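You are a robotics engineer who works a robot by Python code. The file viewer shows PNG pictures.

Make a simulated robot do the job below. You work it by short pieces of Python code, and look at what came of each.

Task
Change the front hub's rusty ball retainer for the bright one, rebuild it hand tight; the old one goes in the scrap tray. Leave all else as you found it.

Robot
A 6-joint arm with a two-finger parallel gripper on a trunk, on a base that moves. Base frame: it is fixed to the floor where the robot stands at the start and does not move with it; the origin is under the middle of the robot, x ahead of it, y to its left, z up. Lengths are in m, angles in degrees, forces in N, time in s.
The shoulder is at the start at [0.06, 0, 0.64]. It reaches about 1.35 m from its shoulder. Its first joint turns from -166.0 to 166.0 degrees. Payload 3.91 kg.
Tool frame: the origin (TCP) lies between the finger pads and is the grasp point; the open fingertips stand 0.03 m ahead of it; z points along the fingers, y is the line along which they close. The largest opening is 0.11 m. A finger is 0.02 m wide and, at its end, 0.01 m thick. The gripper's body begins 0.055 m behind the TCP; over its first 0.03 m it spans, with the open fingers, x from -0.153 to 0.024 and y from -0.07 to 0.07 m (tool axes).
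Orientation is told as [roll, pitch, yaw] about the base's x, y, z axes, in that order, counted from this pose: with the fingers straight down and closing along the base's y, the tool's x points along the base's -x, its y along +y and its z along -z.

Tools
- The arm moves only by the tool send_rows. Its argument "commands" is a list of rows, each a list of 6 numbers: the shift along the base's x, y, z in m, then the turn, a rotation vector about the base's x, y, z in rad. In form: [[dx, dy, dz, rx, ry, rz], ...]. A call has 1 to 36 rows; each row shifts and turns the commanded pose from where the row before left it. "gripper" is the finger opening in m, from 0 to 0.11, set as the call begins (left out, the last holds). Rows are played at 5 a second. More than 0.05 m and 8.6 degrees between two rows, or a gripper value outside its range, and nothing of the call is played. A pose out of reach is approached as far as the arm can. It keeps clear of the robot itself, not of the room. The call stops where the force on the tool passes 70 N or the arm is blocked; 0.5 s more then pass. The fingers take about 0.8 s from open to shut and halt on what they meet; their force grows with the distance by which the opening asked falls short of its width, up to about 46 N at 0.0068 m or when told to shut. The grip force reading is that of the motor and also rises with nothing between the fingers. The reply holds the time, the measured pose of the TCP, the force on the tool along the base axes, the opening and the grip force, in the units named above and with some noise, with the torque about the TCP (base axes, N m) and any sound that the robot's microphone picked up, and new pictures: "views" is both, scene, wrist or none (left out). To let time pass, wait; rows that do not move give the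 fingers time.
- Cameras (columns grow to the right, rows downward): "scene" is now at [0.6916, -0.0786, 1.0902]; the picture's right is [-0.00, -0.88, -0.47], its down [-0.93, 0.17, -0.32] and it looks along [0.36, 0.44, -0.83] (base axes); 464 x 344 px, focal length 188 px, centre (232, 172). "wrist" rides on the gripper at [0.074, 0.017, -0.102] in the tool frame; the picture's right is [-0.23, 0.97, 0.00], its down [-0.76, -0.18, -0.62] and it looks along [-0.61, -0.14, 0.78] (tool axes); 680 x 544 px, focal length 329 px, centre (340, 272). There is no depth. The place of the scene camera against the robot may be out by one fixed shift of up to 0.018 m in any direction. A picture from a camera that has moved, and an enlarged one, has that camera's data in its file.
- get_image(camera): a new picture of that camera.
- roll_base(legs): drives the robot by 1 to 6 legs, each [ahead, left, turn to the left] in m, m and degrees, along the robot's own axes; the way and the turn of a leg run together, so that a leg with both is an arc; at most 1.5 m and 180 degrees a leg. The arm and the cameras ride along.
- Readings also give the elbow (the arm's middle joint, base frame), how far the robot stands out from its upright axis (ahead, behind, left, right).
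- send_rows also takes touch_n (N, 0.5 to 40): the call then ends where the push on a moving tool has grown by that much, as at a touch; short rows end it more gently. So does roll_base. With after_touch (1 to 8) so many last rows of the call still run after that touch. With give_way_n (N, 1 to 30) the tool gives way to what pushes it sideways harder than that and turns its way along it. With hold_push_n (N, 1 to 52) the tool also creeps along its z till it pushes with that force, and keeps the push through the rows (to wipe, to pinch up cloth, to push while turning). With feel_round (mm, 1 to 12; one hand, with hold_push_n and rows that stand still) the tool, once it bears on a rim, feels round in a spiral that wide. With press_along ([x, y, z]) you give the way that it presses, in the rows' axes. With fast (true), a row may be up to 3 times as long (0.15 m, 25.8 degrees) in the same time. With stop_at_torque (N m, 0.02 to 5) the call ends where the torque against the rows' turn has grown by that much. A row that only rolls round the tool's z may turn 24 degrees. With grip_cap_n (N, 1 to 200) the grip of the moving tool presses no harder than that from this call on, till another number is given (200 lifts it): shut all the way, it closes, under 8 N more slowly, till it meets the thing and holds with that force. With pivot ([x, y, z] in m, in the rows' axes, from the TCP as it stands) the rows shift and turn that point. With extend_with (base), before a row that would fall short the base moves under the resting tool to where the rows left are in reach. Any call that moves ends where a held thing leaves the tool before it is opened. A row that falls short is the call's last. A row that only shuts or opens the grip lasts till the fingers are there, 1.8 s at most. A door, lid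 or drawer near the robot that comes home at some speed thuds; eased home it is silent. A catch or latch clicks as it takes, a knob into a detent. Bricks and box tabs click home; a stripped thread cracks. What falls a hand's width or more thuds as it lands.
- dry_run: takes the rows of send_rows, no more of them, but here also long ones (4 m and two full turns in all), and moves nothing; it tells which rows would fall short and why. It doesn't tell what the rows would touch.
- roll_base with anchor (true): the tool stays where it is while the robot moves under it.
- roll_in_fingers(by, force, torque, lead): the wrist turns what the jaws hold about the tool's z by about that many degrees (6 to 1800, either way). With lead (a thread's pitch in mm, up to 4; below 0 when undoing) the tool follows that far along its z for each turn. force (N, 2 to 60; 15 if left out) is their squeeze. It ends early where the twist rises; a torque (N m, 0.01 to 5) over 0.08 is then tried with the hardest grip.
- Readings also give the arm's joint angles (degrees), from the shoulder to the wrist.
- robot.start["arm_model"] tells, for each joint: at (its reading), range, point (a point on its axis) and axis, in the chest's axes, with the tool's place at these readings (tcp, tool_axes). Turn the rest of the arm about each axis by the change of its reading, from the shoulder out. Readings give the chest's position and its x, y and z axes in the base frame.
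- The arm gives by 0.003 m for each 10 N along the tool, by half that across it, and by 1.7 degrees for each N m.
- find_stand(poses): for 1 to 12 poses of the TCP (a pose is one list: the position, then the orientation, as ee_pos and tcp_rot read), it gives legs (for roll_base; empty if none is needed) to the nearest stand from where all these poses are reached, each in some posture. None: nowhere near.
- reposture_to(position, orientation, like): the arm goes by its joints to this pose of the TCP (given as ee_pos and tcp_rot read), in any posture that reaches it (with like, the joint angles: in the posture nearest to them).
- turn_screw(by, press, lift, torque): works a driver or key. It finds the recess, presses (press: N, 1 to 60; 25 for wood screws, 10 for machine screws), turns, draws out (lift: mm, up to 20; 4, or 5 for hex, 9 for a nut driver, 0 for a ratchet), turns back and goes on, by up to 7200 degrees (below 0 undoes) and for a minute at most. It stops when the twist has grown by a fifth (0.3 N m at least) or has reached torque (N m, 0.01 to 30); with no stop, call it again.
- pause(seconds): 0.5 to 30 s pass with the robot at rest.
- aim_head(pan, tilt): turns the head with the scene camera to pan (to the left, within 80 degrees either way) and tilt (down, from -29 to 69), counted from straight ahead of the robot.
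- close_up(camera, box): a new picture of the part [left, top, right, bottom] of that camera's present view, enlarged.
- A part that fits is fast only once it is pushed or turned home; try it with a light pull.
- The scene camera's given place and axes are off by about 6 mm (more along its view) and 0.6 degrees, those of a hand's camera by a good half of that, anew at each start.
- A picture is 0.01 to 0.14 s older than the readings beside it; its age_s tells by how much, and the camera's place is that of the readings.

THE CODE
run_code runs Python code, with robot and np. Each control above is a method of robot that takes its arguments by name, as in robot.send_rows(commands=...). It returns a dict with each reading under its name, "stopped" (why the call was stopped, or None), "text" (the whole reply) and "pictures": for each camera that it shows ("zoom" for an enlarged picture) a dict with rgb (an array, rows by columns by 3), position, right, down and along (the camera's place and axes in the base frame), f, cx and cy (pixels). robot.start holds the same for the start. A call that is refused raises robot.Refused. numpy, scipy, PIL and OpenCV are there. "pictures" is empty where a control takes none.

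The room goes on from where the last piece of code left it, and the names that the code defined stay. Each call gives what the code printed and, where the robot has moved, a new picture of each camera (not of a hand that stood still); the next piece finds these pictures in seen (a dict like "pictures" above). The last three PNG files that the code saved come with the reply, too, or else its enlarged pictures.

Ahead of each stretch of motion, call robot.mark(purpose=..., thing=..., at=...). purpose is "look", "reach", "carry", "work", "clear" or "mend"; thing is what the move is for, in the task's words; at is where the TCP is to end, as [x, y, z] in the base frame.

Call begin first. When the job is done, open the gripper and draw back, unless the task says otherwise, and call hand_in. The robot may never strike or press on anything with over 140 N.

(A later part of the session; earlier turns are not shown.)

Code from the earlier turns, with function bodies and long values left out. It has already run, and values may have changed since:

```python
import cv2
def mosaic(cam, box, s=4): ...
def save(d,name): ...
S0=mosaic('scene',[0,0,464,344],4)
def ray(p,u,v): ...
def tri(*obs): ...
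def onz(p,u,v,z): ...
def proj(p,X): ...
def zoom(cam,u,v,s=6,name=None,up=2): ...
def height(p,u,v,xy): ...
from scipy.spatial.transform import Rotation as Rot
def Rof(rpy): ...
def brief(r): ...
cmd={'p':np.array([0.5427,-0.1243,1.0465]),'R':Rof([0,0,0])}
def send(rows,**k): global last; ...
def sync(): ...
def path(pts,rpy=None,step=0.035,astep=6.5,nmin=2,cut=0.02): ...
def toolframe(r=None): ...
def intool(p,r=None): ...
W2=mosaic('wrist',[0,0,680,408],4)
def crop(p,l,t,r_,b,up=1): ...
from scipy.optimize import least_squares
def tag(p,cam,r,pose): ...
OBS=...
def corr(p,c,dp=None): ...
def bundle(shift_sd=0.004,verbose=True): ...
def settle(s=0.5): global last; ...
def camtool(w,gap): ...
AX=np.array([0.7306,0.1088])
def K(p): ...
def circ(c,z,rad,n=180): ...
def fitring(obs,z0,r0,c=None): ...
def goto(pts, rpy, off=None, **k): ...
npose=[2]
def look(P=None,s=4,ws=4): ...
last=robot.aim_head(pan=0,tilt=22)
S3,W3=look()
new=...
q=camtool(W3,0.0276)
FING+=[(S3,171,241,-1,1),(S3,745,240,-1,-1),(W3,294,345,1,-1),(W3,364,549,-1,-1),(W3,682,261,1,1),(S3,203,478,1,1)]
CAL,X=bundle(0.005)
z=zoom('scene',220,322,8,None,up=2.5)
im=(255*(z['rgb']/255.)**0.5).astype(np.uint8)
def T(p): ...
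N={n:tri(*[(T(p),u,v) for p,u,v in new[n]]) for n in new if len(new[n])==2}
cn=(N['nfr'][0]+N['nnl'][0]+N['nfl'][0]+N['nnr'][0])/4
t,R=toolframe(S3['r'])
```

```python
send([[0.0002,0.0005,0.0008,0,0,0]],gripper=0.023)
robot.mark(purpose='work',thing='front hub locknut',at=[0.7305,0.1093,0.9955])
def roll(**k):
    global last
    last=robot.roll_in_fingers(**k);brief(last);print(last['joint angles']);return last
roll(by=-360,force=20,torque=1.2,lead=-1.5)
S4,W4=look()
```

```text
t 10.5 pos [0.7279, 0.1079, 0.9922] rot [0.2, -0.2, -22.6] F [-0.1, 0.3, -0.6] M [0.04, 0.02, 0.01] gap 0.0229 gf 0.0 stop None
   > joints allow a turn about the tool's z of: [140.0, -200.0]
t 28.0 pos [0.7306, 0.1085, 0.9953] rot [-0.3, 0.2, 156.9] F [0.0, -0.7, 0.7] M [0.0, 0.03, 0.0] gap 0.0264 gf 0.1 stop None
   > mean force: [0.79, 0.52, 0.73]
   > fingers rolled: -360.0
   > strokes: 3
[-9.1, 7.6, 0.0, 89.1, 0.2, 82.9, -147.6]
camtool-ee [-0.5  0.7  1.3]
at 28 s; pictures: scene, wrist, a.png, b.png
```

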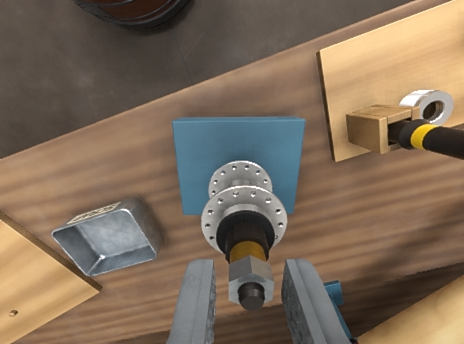

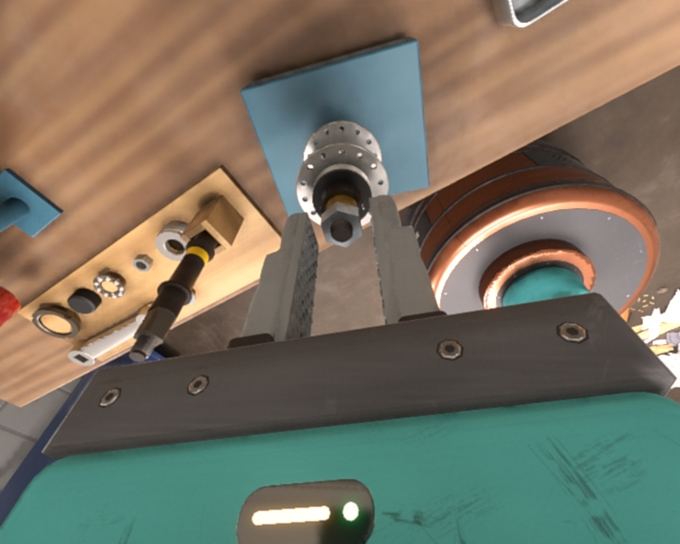

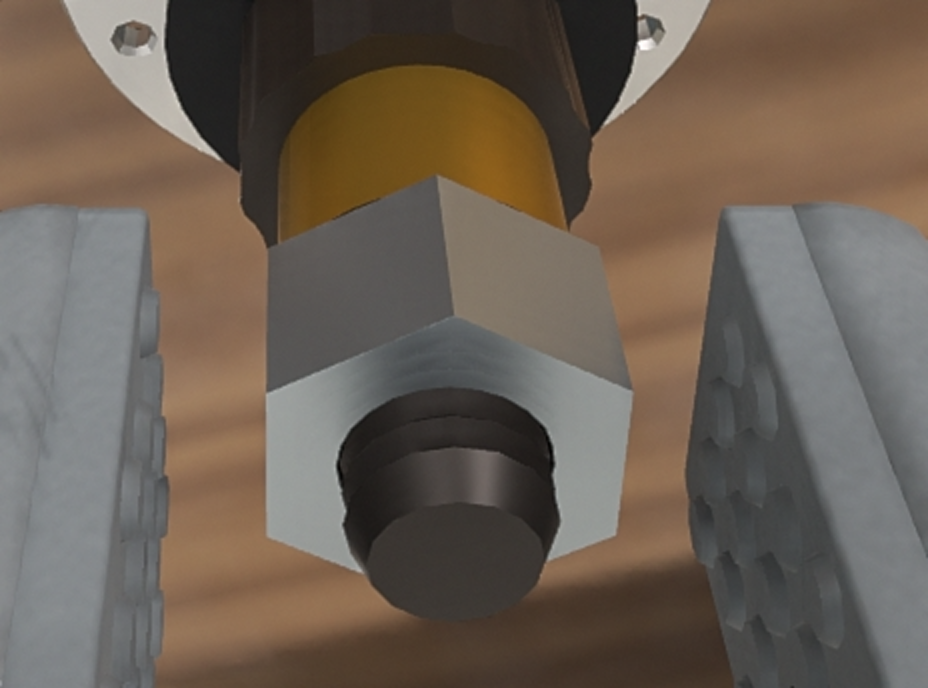

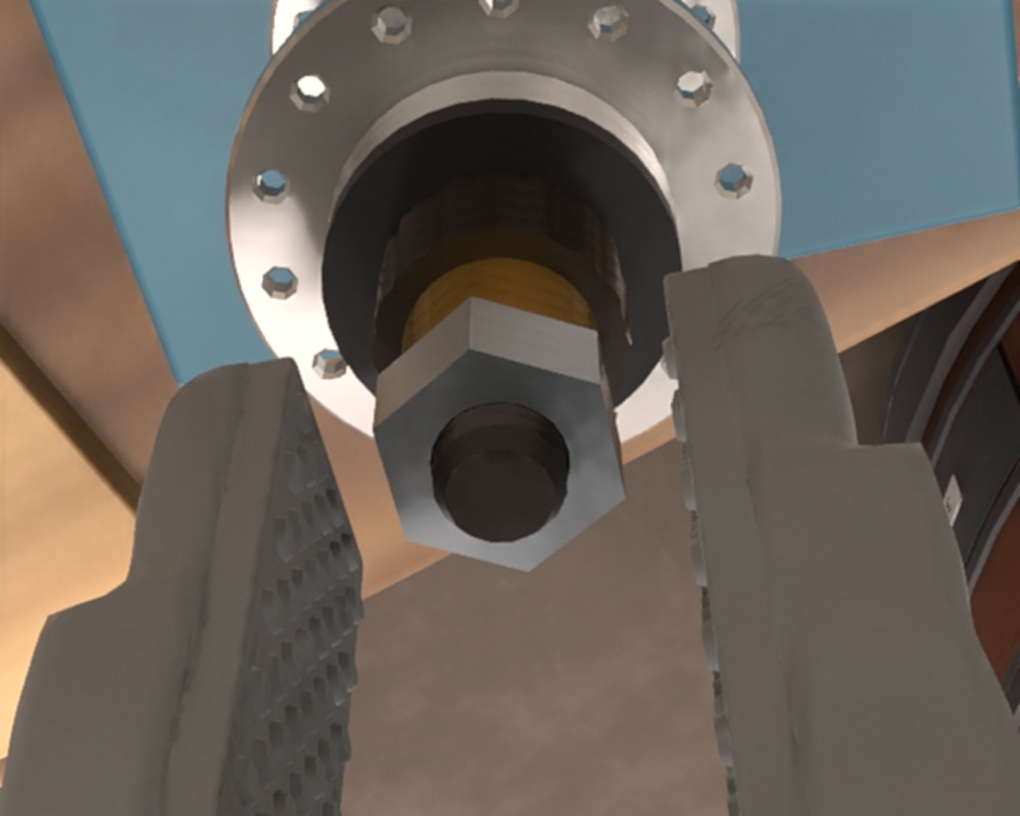

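```python
q=camtool(W4,0.0264);S4['r']=W4['r']=q;print(q)
new4={'m1':[(S4,455,315),(W4,529,572)],'m2':[(S4,632,391),(W4,407,540)],'m3':[(S4,616,535),(W4,374,425)],'m4':[(S4,266,393),(W4,625,497)],'m5':[(S4,267,536),(W4,601,384)]}
OBS.update(new4);OBS['axle']+=[(S4,456,561),(W4,501,496)]
FING+=[(S4,147,208,-1,1),(S4,722,206,-1,-1),(S4,685,470,1,-1),(W4,293,358,1,-1),(W4,362,563,-1,-1),(W4,664,276,1,1)]
CAL,X=bundle(0.008)
N={n:tri(*[(T(p),u,v) for p,u,v in new4[n]]) for n in new4};print(N)
cn=sum(N[k][0] for k in('m2','m3','m4','m5'))/4;print(cn)
```

```text
{'ee_pos': array([0.73009265, 0.10923749, 0.99663458]), 'tcp_rot': array([ -0.41964453,   0.22528004, 156.80116731]), 'finger_gap': 0.0264}
A scene 0 [-2.1 -0.1]
D scene 0 [1.8 1.5]
D wrist 2 [0.5 1.5]
nf wrist 3 [-1.7  0.1]
peg2 wrist 0 [-1.6  0.6]
finger wrist 0 [-0.2 -3.3]
finger scene 2 [ 2.9 -2.8]
finger scene 2 [ 1.8 -2. ]
finger scene 3 [-1.9 -0. ]
finger scene 3 [0.1 2.3]
finger scene 4 [1.3 2.6]
cost 47.11973371098436 128
[[-0.9, -0.8, -17.2], [2.5, -0.4, 3.3], [-0.6, 0.2, -1.0], [0.9, -3.3, 2.2], [3.0, -6.5, -4.4], [-0.6, 0.8, -0.2]]
[0.2 0.4 0.6 2.7 2.2 1.5 0.3 0.7 0.9 2.7 1.6 1.5 0.1 0.1 1.1 0.1 0.1 1. ]
A [0.6628 0.0739 0.851 ]
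B [0.7086 0.1826 0.8504]
C [0.7989 0.1446 0.8503]
D [0.7532 0.0364 0.8521]
nf [0.7397 0.1054 0.9715]
nfr [0.7319 0.0996 0.9715]
nnr [0.7226 0.1035 0.9715]
nfl [0.7384 0.1152 0.9715]
nnl [0.7294 0.119  0.9716]
nn [0.7217 0.113  0.9715]
axle [0.7306 0.1093 0.977 ]
bnl [ 0.6574 -0.1871  0.8291]
bfl [ 0.8324 -0.1544  0.8284]
bnr [ 0.7094 -0.4598  0.8291]
peg1 [ 0.7049 -0.2284  0.8329]
peg2 [ 0.8152 -0.2992  0.8343]
post [ 0.7383 -0.4045  0.8404]
pb [0.7698 0.2077 0.8295]
pb2 [0.6617 0.2166 0.83  ]
m1 [0.7216 0.1132 0.9727]
m2 [0.7294 0.1189 0.9726]
m3 [0.7387 0.115  0.9724]
m4 [0.7228 0.1035 0.9726]
m5 [0.7317 0.0996 0.9725]
{'m1': (array([-0.0094, -0.0004,  0.0238]), [0.0, 0.0]), 'm2': (array([-0.0045, -0.0087,  0.0239]), [0.0001, 0.0001]), 'm3': (array([ 0.0056, -0.0087,  0.0241]), [0.0001, 0.0001]), 'm4': (array([-0.0045,  0.0081,  0.0238]), [0.0, 0.0]), 'm5': (array([0.0052, 0.0082, 0.0239]), [0.0, 0.0])}
[ 0.00045  -0.000275  0.023925]
at 28 s; pictures: none, as the robot has not moved
```

```python
AX=X['axle'][:2].copy()
cmd['p'][2]+=0.0015;cmd['R']=cmd['R']*Rot.from_euler('z',180,degrees=True)
robot.mark(purpose='work',thing='front hub locknut',at=[0.7306,0.1093,1.0])
send([[0.0003,0,-0.0012,0,0,0]])
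roll(by=-1800,force=15,lead=-1.0)
S5,W5=look()
```

```text
t 28.3 pos [0.7307, 0.1085, 0.9953] rot [-0.3, 0.2, 156.9] F [0.3, -0.2, 0.0] M [0.01, -0.01, 0.01] gap 0.0264 gf 0.1 stop None
   > joints allow a turn about the tool's z of: [320.0, -20.0]
t 88.7 pos [0.7307, 0.108, 1.0035] rot [-0.6, -0.7, 156.4] F [-1.4, 0.3, 0.3] M [-0.05, 0.06, -0.04] gap 0.0163 gf 12.9 stop it has come off its thread and is still held
   > fingers rolled: -1260.0
   > strokes: 8
   > stopped: it has come off its thread and is still held
[-8.9, 7.9, 0.0, 87.9, 0.8, 84.3, -147.7]
camtool-ee [0.7 1.  0.3]
at 89 s; pictures: scene, wrist, a.png, b.png
```

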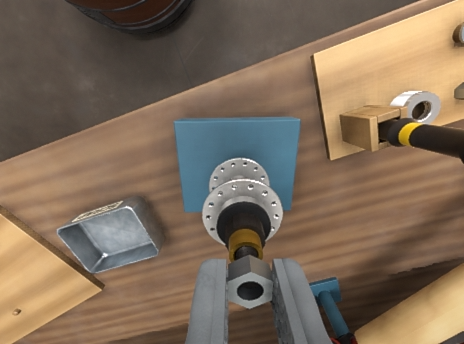

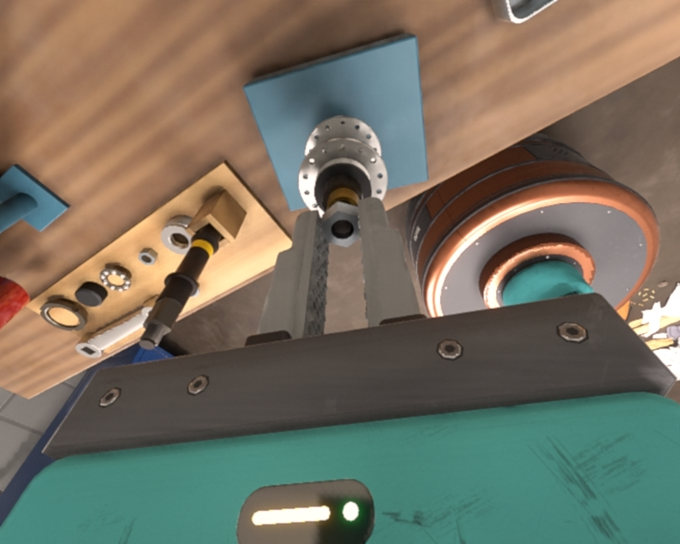

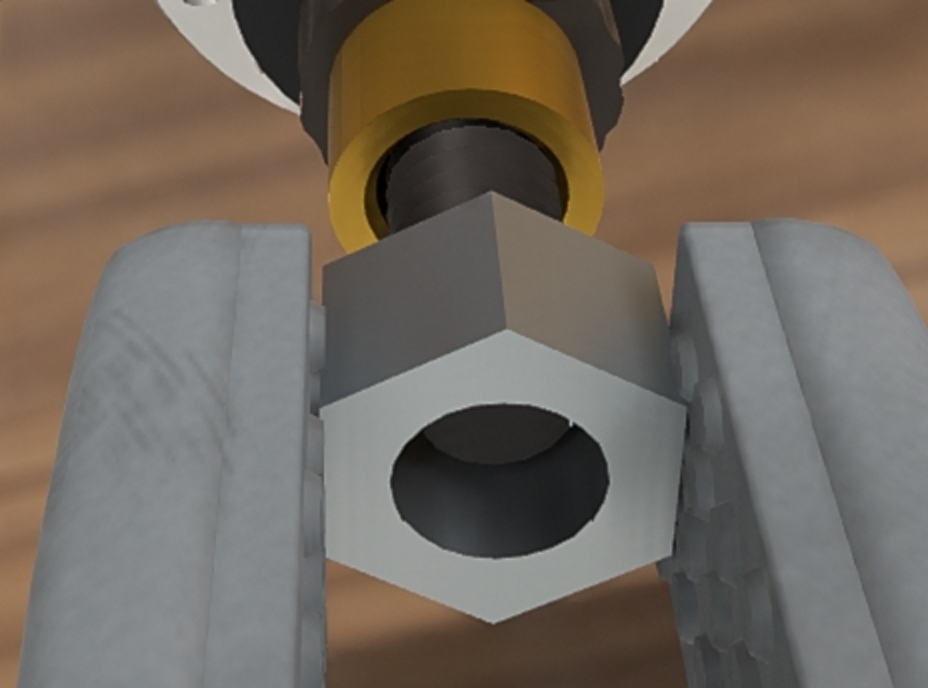

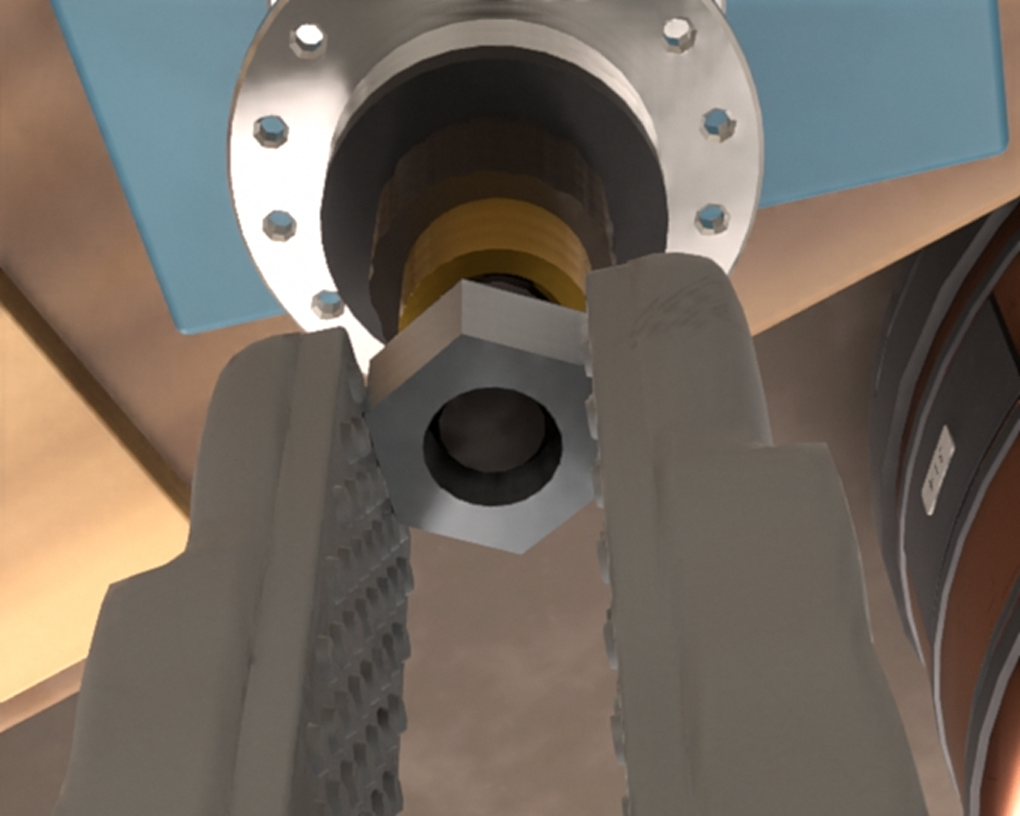

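```python
q=camtool(W5,0.0163);S5['r']=W5['r']=q;print(q)
for o in([(S5,506,328),(W5,523,555)],[(S5,493,624),(W5,463,334)]):print(tri(*[(T(p),u,v) for p,u,v in o]))
cmd['p']=np.array([AX[0],AX[1],1.0038]);cmd['R']=Rof(q['tcp_rot'])
def go(pts,rpy=None,**k):
    pk={a:k.pop(a) for a in('step','astep','nmin','cut') if a in k}
    return send(path(pts,rpy,**pk),**k)
NUT=np.array([0.762,-0.197])
robot.mark(purpose='carry',thing='front hub locknut',at=[*NUT,0.86])
go([[*AX,1.04],[0.745,-0.02,1.03],[*NUT,0.94],[*NUT,0.875]],[0,0,157],step=0.03,cut=0.025)
def look(P=None,s=4,ws=4):
    npose[0]+=1;out=[]
    if P is None:
        t,R=toolframe();P=t+R@[0,0,0.03]
    for c,n,k in(('scene','a.png',s),('wrist','b.png',ws)):
        p=tag(dict(robot.get_image(camera=c)['pictures'][c]),c,last,npose[0])
        u,v=proj(K(p),P);out.append(tag(zoom(c,u,v,k,n,up=2 if c=='scene' else 1.5),c,last,npose[0]))
    q=camtool(out[1],last['finger_gap']);out[0]['r']=out[1]['r']=q
    print('camtool',q['ee_pos'].round(4),q['tcp_rot'].round(2),'cmd',cmd['p'].round(4))
    return out
S6,W6=look(s=2,ws=2)
```

```text
{'ee_pos': array([0.73140368, 0.10899981, 1.00378371]), 'tcp_rot': array([ -0.61035883,  -0.45814589, 156.44985403]), 'finger_gap': 0.0163}
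(array([-0.0094,  0.0001,  0.0235]), [0.0001, 0.0001])
(array([0.0102, 0.0001, 0.0232]), [0.0001, 0.0001])
t 93.3 pos [0.7605, -0.1981, 0.8736] rot [0.1, -0.2, 156.6] F [-1.2, 0.4, 0.1] M [-0.02, -0.01, 0.02] gap 0.0161 gf 42.6 stop None
   > joints allow a turn about the tool's z of: [340.0, 0.0]
camtool [ 0.762  -0.1979  0.875 ] [-6.0000e-02 -4.0000e-02  1.5665e+02] cmd [ 0.762 -0.197  0.875]
at 93 s; pictures: scene, wrist, a.png, b.png
```

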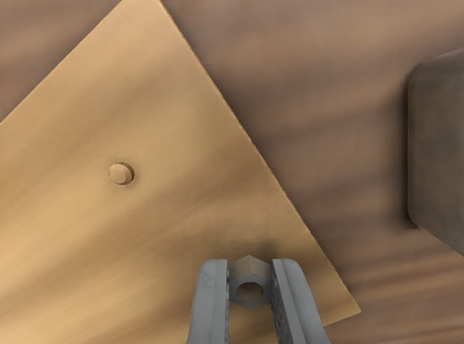

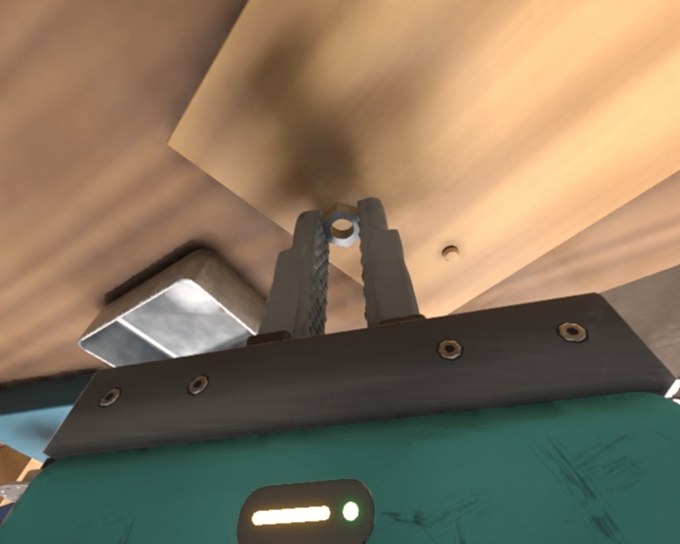

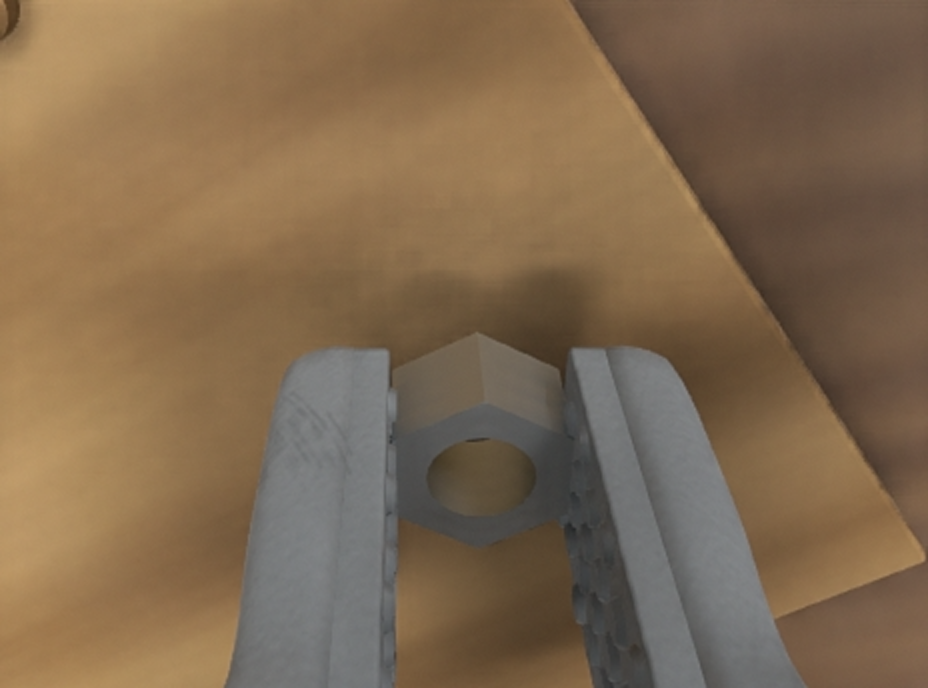

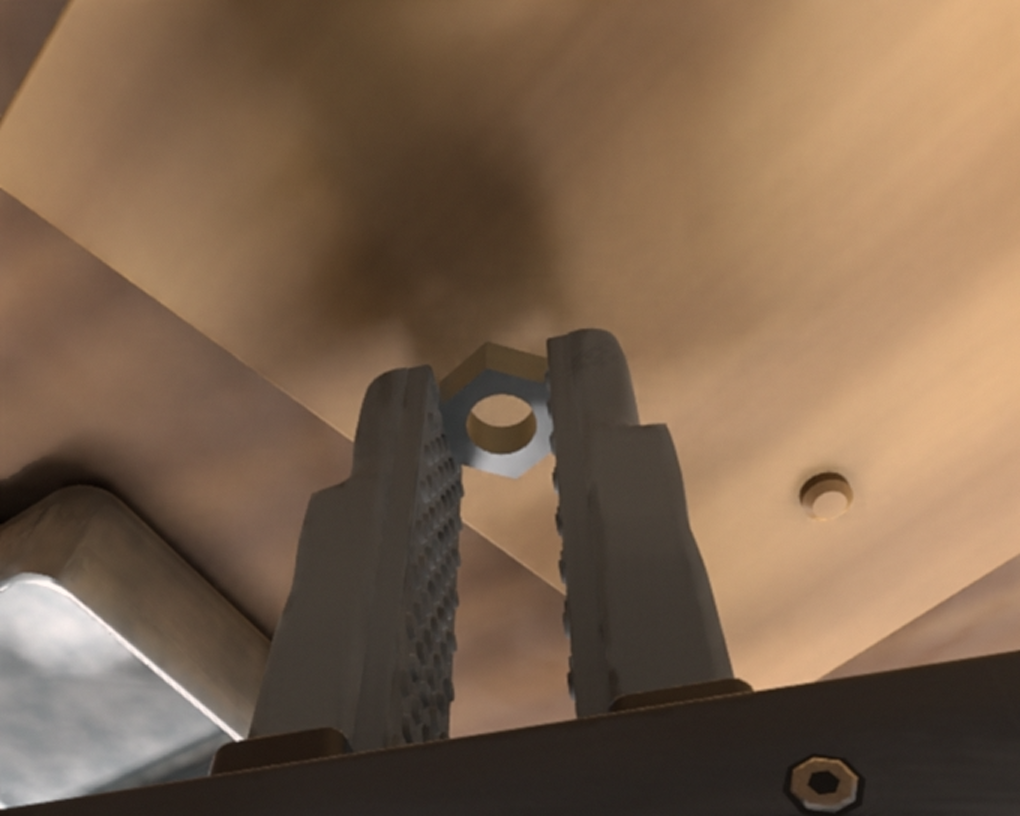

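```python
def full(c,ref): return tag(dict(robot.get_image(camera=c)['pictures'][c]),c,ref['r'],ref['pose'])
wf=full('wrist',W6);sf=full('scene',S6)
print(tri((K(S6),926,560),(K(wf),167,145)),onz(K(sf),119.5,173.5,0.833))
def down(d,step=0.001,**k):
    n=int(np.ceil(abs(d)/step-1e-9));z0=cmd['p'][2]
    r=send([[0,0,-d/n,0,0,0]]*n,**k);return r
rows=[[0,0,-0.004,0,0,0]]*2+[[0,0,-0.002,0,0,0]]+[[0,0,-0.001,0,0,0]]*9
send(rows,touch_n=3)
S7,W7=look()
```

```text
(array([ 0.8323, -0.1544,  0.8299]), [0.0001, 0.0001]) [ 0.705 -0.228  0.833]
t 95.9 pos [0.7618, -0.1981, 0.8617] rot [0.0, -0.3, 156.6] F [0.1, 1.6, 1.0] M [0.01, 0.01, 0.0] gap 0.0161 gf 43.6 stop stopped in row 10: the force on the tool changed by as much as was asked; the commanded pose now lies on the row's line, as far along as the tool got
   > joints allow a turn about the tool's z of: [340.0, 0.0]
   > stopped in row 10: the force on the tool changed by as much as was asked; the commanded pose now lies on the row's line, as far along as the tool got
camtool [ 0.7615 -0.1969  0.8617] [-4.0000e-02 -1.6000e-01  1.5669e+02] cmd [ 0.762 -0.197  0.856]
at 96 s; pictures: scene, wrist, a.png, b.png
```

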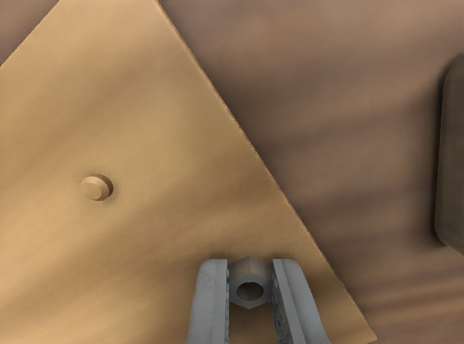

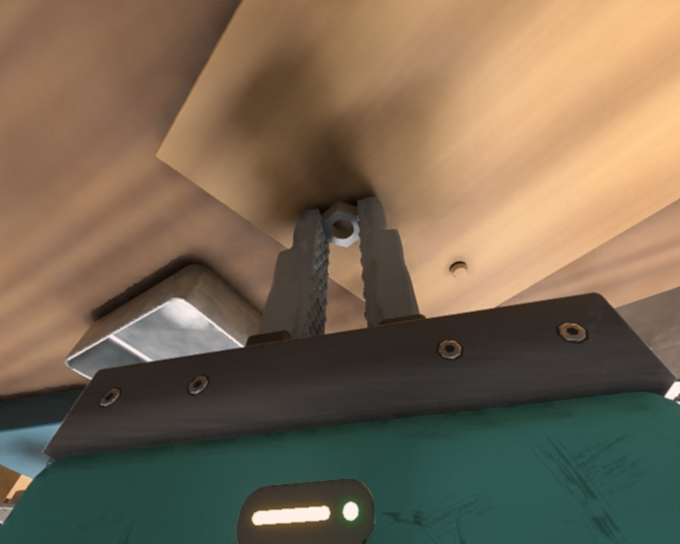

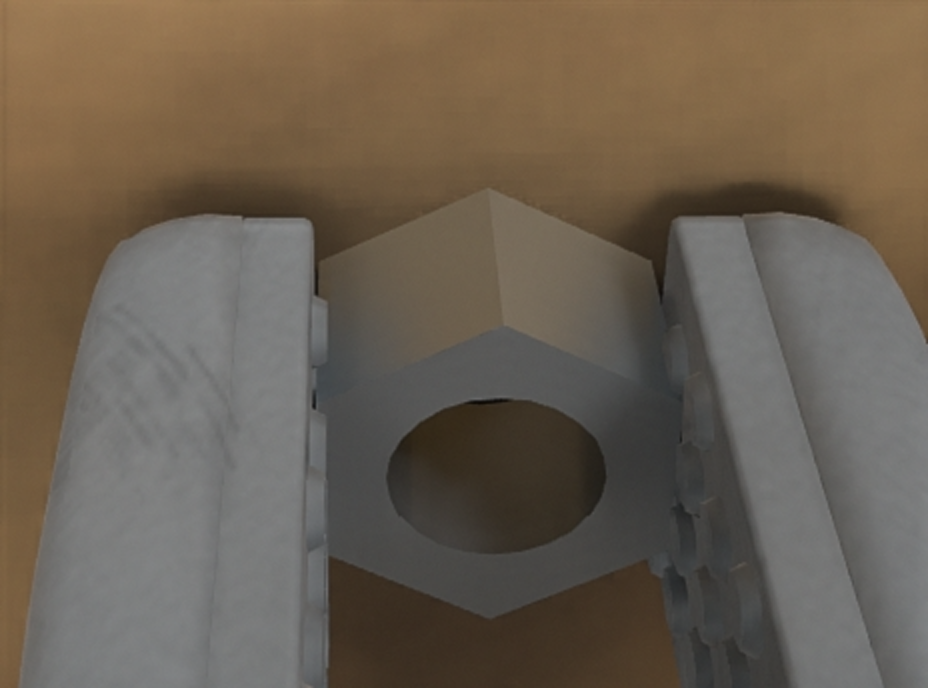

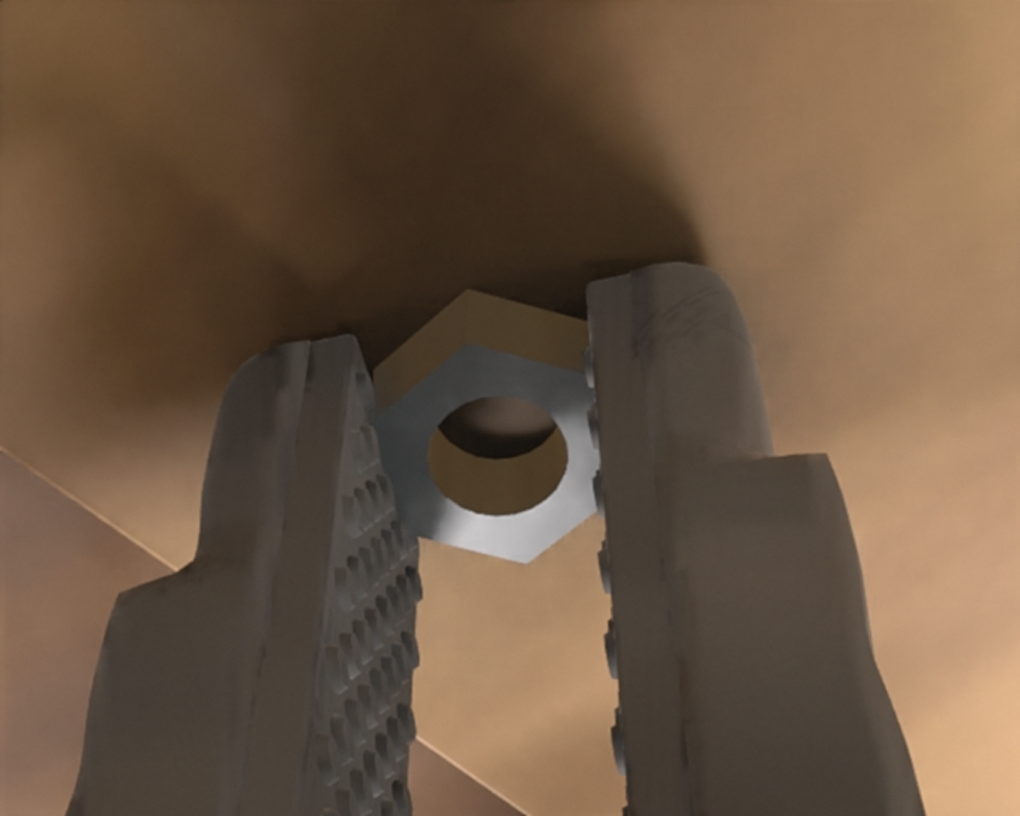

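```python
cmd['p'][2]=0.8612
NUTPOSE=cmd['p'].copy()
robot.mark(purpose='clear',thing='front hub locknut',at=[*NUT,0.89])
send([[0]*6],gripper=0.028)
robot.mark(purpose='reach',thing='front hub spacer',at=[*AX,0.9868])
go([[*NUT,0.94],[0.745,-0.02,1.03],[*AX,1.04],[*AX,0.9868]],step=0.03,cut=0.022)
S8,W8=look()
```

```text
t 97.0 pos [0.762, -0.1979, 0.8617] rot [0.0, -0.3, 156.6] F [-0.4, 0.3, 0.1] M [0.01, 0.02, -0.06] gap 0.0278 gf 0.0 stop None
   > mean force: [-0.27, -0.04, 0.22]
   > joints allow a turn about the tool's z of: [340.0, 0.0]
t 102.0 pos [0.7297, 0.1104, 0.9869] rot [0.1, -0.3, 157.2] F [0.0, -0.2, 0.3] M [0.0, 0.01, 0.01] gap 0.0278 gf 0.1 stop None
   > joints allow a turn about the tool's z of: [320.0, -20.0]
camtool [0.7289 0.1099 0.9878] [ 9.0000e-02 -1.7000e-01  1.5705e+02] cmd [0.7306 0.1093 0.9868]
at 102 s; pictures: scene, wrist, a.png, b.png
```

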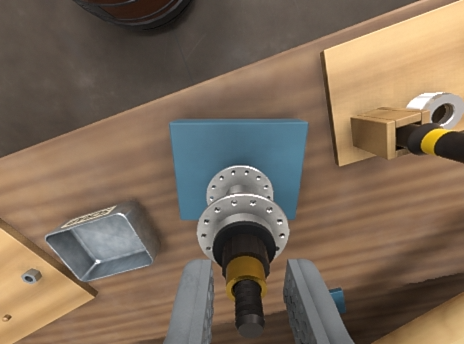

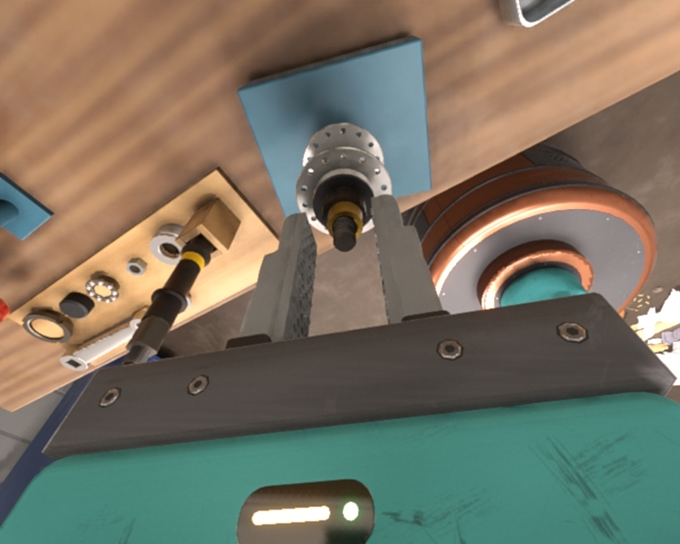

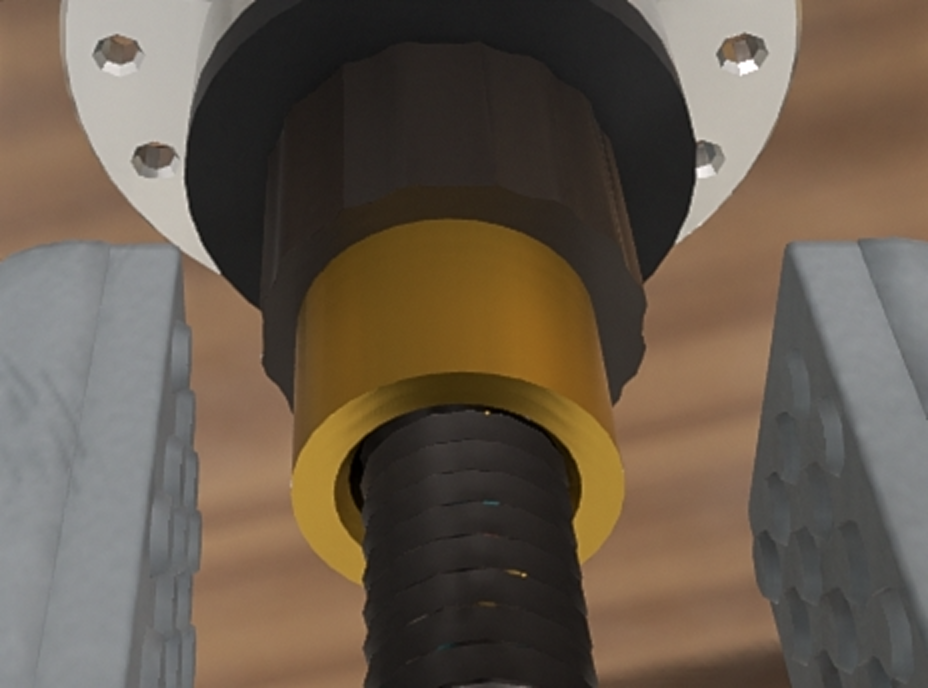

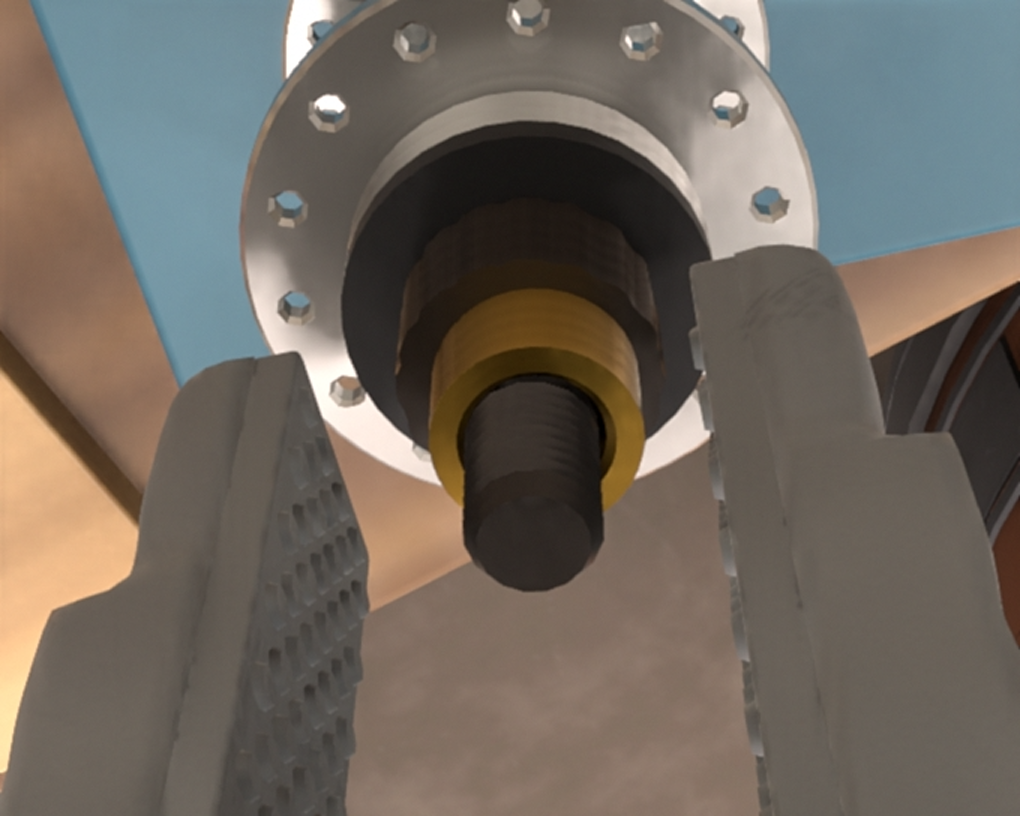

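```python
def ringT(obs,z0=0.025,r0=0.008):
    def f(x):
        out=[]
        for p,u,v in obs:
            o,d=ray(T(p),u,v);P=o+d*(x[2]-o[2])/d[2];out.append(np.linalg.norm(P[:2]-x[:2])-x[3])
        return np.array(out)*1000
    s=least_squares(f,[0,0,z0,r0],x_scale=0.001)
    t,R=toolframe(obs[0][0]['r'])
    print('tool mm',(s.x*1000).round(2),'base off',(R@s.x[:3]*1000).round(2),'base',(t+R@s.x[:3]).round(4),'res',np.abs(s.fun).max().round(2))
    return s.x
def pts(p,*l):return [(p,u,v) for u,v in l]
x=ringT(pts(S8,(458,372),(291,485),(625,485),(360,582))+pts(W8,(535,346),(429,430),(645,432),(607,508),(461,503)))
```

```text
tool mm [ 1.31  0.88 23.72  7.81] base off [  0.78  -1.33 -23.72] base [0.7297 0.1086 0.9641] res 0.9
at 102 s; pictures: none, as the robot has not moved
```

```python
send([[0.0007,-0.0010,-0.0012,0,0,0],[0]*6,[0]*6,[0]*6],gripper=0.0,grip_cap_n=20)
S9,W9=look()
```

```text
t 103.2 pos [0.7323, 0.1085, 0.9859] rot [0.2, -0.3, 157.1] F [0.1, 0.1, 0.4] M [-0.02, 0.03, 0.01] gap 0.0151 gf 18.1 stop None
   > mean force: [-0.03, 0.01, 0.06]
   > joints allow a turn about the tool's z of: [320.0, -20.0]
camtool [0.7314 0.1081 0.9878] [  0.16  -0.28 157.05] cmd [0.7313 0.1083 0.9856]
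at 103 s; pictures: scene, wrist, a.png, b.png
```

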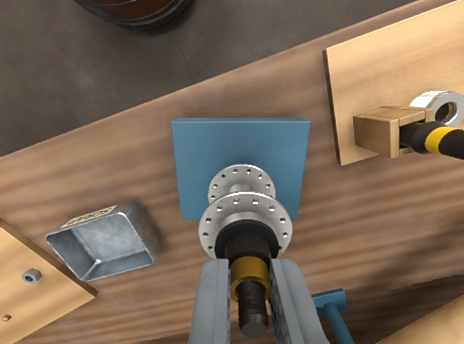

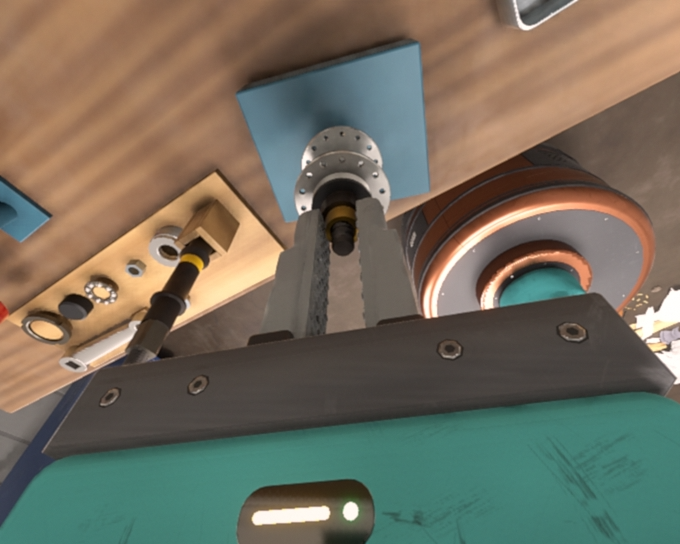

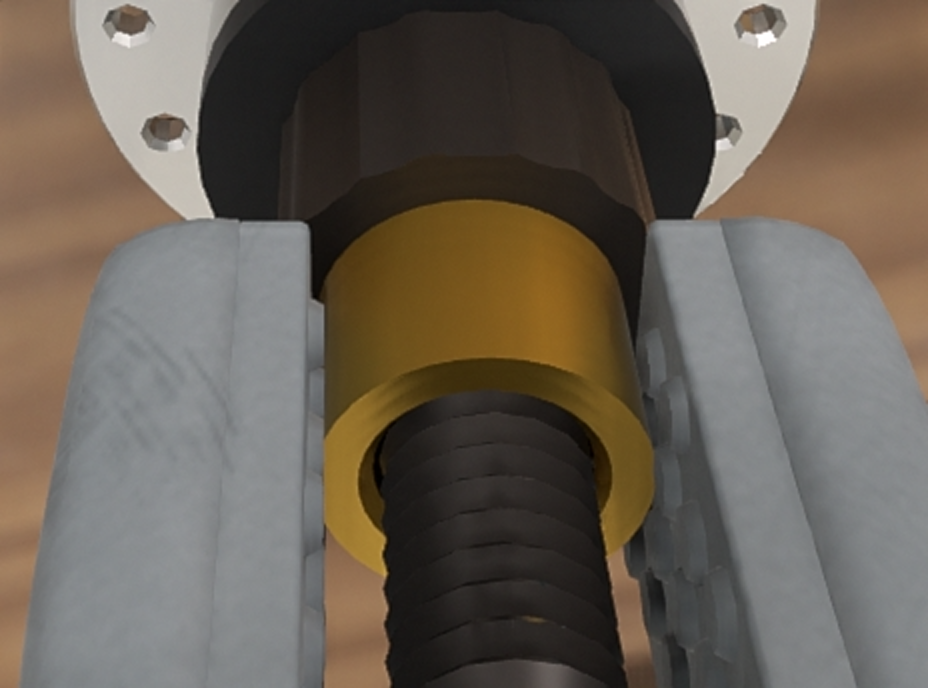

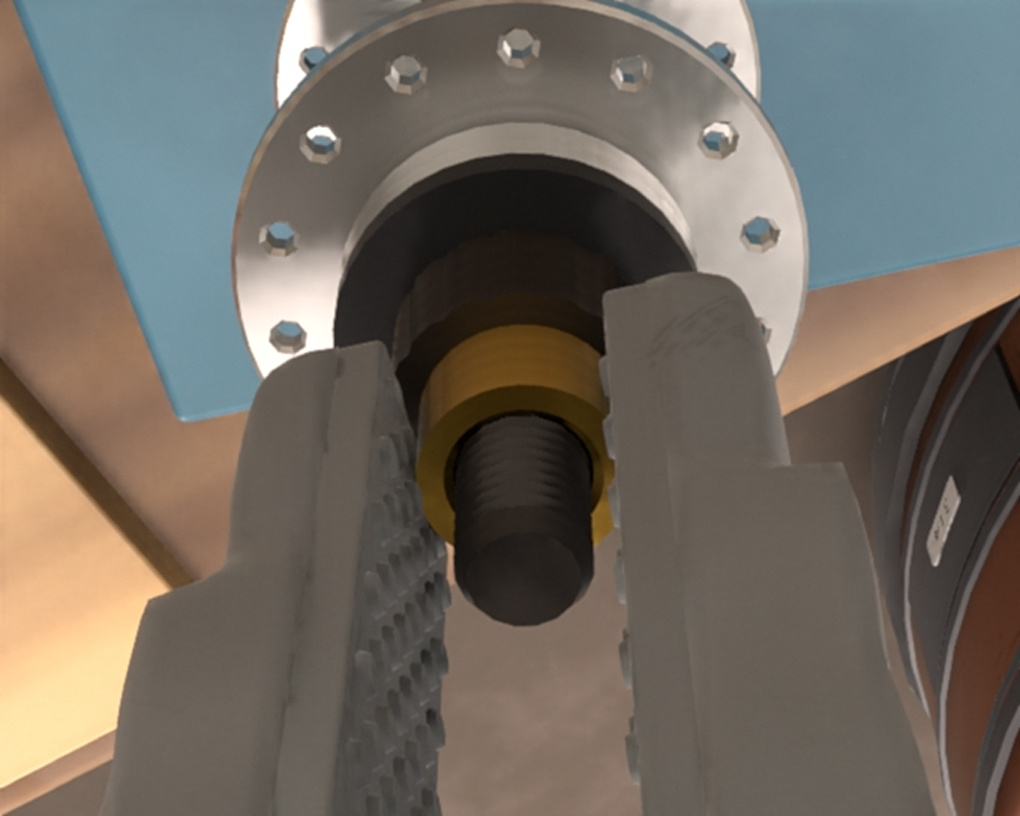

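```python
SP=np.array([0.772,-0.25]);SPGRIP=cmd['p'].copy();xy=cmd['p'][:2].copy()
robot.mark(purpose='carry',thing='front hub spacer',at=[*SP,0.862])
go([[*xy,1.042],[0.745,-0.02,1.03],[*SP,0.94],[*SP,0.869]],step=0.028,cut=0.022)
if last['stopped'] is None and last['finger_gap']>0.013:
    send([[0,0,-0.001,0,0,0]]*12,touch_n=3)
S10,W10=look()
```

```text
t 108.2 pos [0.7672, -0.203, 0.9568] rot [0.3, -0.3, 156.7] F [0.1, 0.0, -0.3] M [-0.01, -0.01, 0.0] gap 0.0151 gf 17.6 stop None
   > out of reach, approached as far as the arm can: row 19 (row 19: joint 6 at its end (1 is at the shoulder); short by 0.013 m and 1.0 degrees)
   > joints allow a turn about the tool's z of: [340.0, 0.0]
t 110.8 pos [0.7668, -0.2016, 0.9452] rot [0.3, -0.3, 156.7] F [-0.1, -0.9, -0.6] M [0.01, 0.02, -0.02] gap 0.0151 gf 17.7 stop None
   > joints allow a turn about the tool's z of: [340.0, 0.0]
camtool [ 0.7677 -0.2034  0.9467] [ 1.5000e-01 -1.7000e-01  1.5666e+02] cmd [ 0.772 -0.25   0.857]
at 111 s; pictures: scene, wrist, a.png, b.png
```

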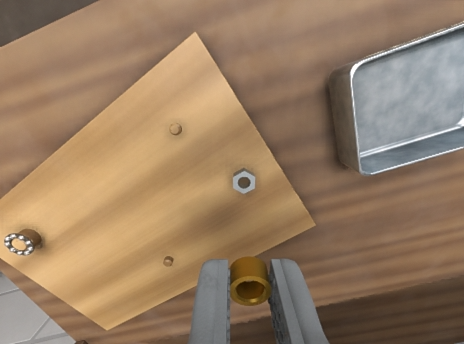

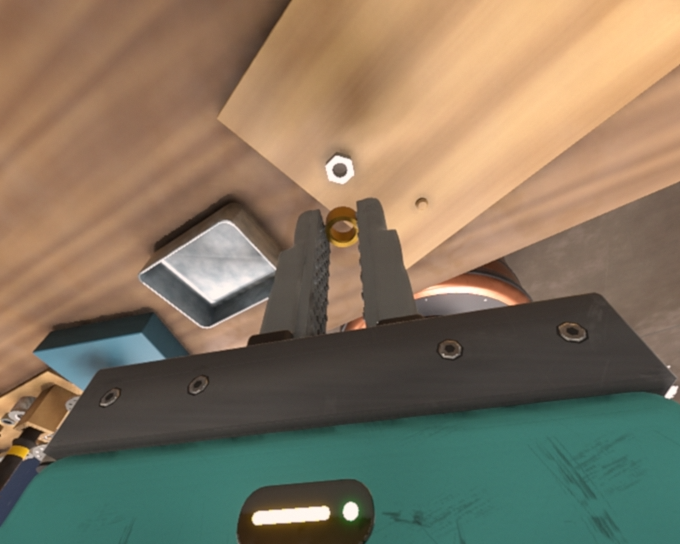

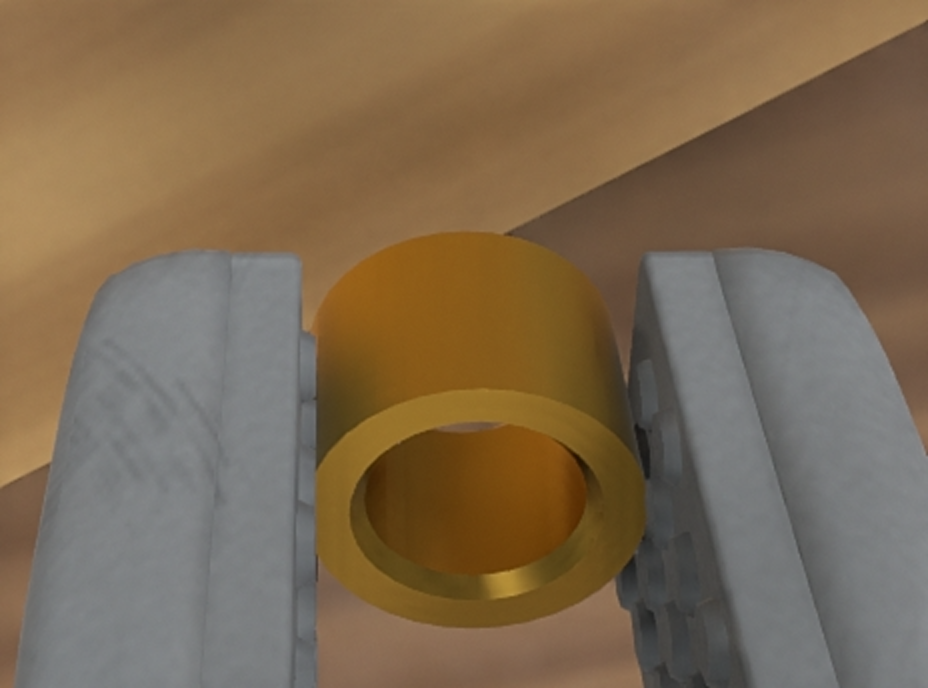

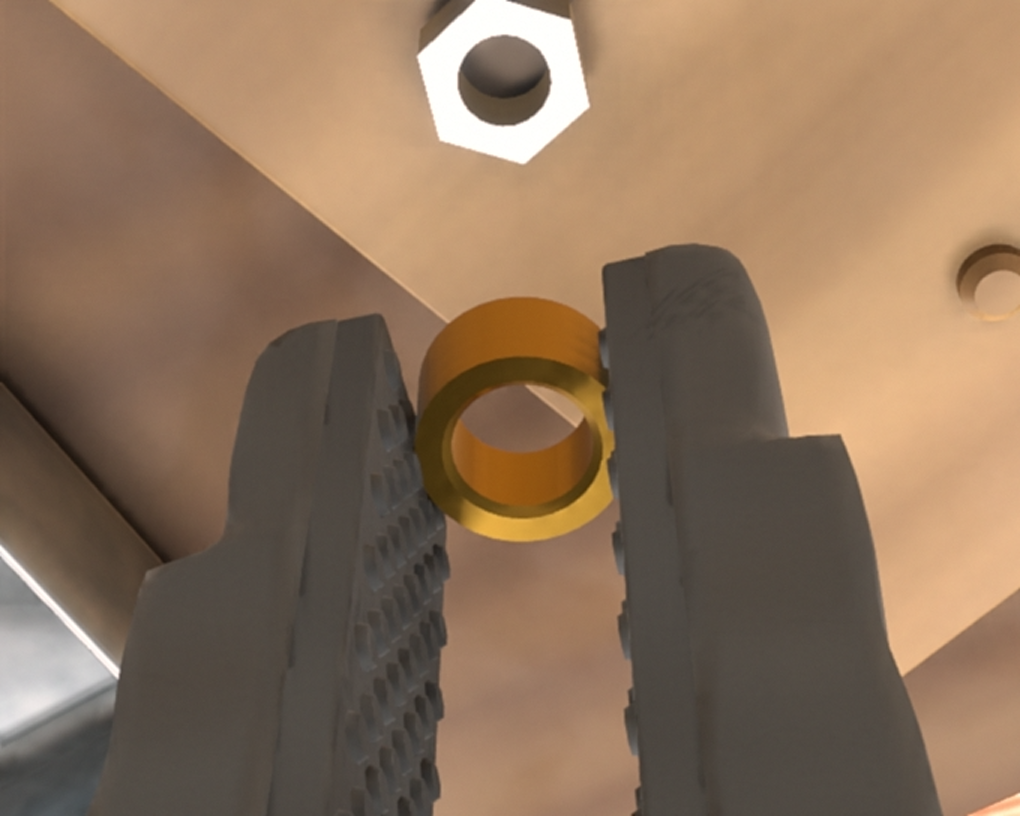

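```python
x=ringT(pts(S10,(480,388),(316,505),(646,505),(480,628))+pts(W10,(520,356),(416,445),(520,542)))
cmd['p']=np.array([0.7675,-0.2028,0.9452])
def go(pts,rpy=None,**k):
    pk={a:k.pop(a) for a in('step','astep','nmin','cut') if a in k}
    rows=path(pts,rpy,**pk)
    t=robot.dry_run(commands=rows.tolist())['text']
    assert 'every row is in reach' in t,t
    r=send(rows,**k)
    assert r['stopped'] is None and 'out of reach' not in r['text']
    return r
def touch(n=12,step=0.001,f=3):
    z0=cmd['p'][2]
    r=send([[0,0,-step,0,0,0]]*n,touch_n=f)
    if r['stopped']:
        w=robot.get_image(camera='wrist')['pictures']['wrist']
        cmd['p'][2]=(camtool(w,0)['ee_pos'][2]+r['ee_pos'][2])/2-0.0007
    return r
robot.mark(purpose='carry',thing='front hub spacer',at=[*SP,0.862])
go([[*SP,0.905],[*SP,0.868]],[0,0,120],step=0.025)
touch(10)
S10,W10=look()
```

```text
tool mm [-0.54 -0.9  23.08  7.82] base off [ -0.22   1.01 -23.08] base [ 0.7674 -0.2024  0.9236] res 0.78
t 113.1 pos [0.7704, -0.2505, 0.8684] rot [0.3, -0.4, 119.7] F [0.1, -0.4, 0.7] M [0.01, -0.01, 0.0] gap 0.0151 gf 17.7 stop None
   > joints allow a turn about the tool's z of: [310.0, -30.0]
t 115.5 pos [0.7716, -0.2494, 0.8597] rot [0.4, -0.4, 119.7] F [-0.8, -0.2, 2.2] M [0.03, 0.0, 0.0] gap 0.0151 gf 17.6 stop stopped in row 9: the force on the tool changed by as much as was asked; the commanded pose now lies on the row's line, as far along as the tool got
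   > joints allow a turn about the tool's z of: [310.0, -30.0]
   > stopped in row 9: the force on the tool changed by as much as was asked; the commanded pose now lies on the row's line, as far along as the tool got
camtool [ 0.7709 -0.2485  0.8616] [  0.23  -0.22 119.82] cmd [ 0.772 -0.25   0.86 ]
at 115 s; pictures: scene, wrist, a.png, b.png
```

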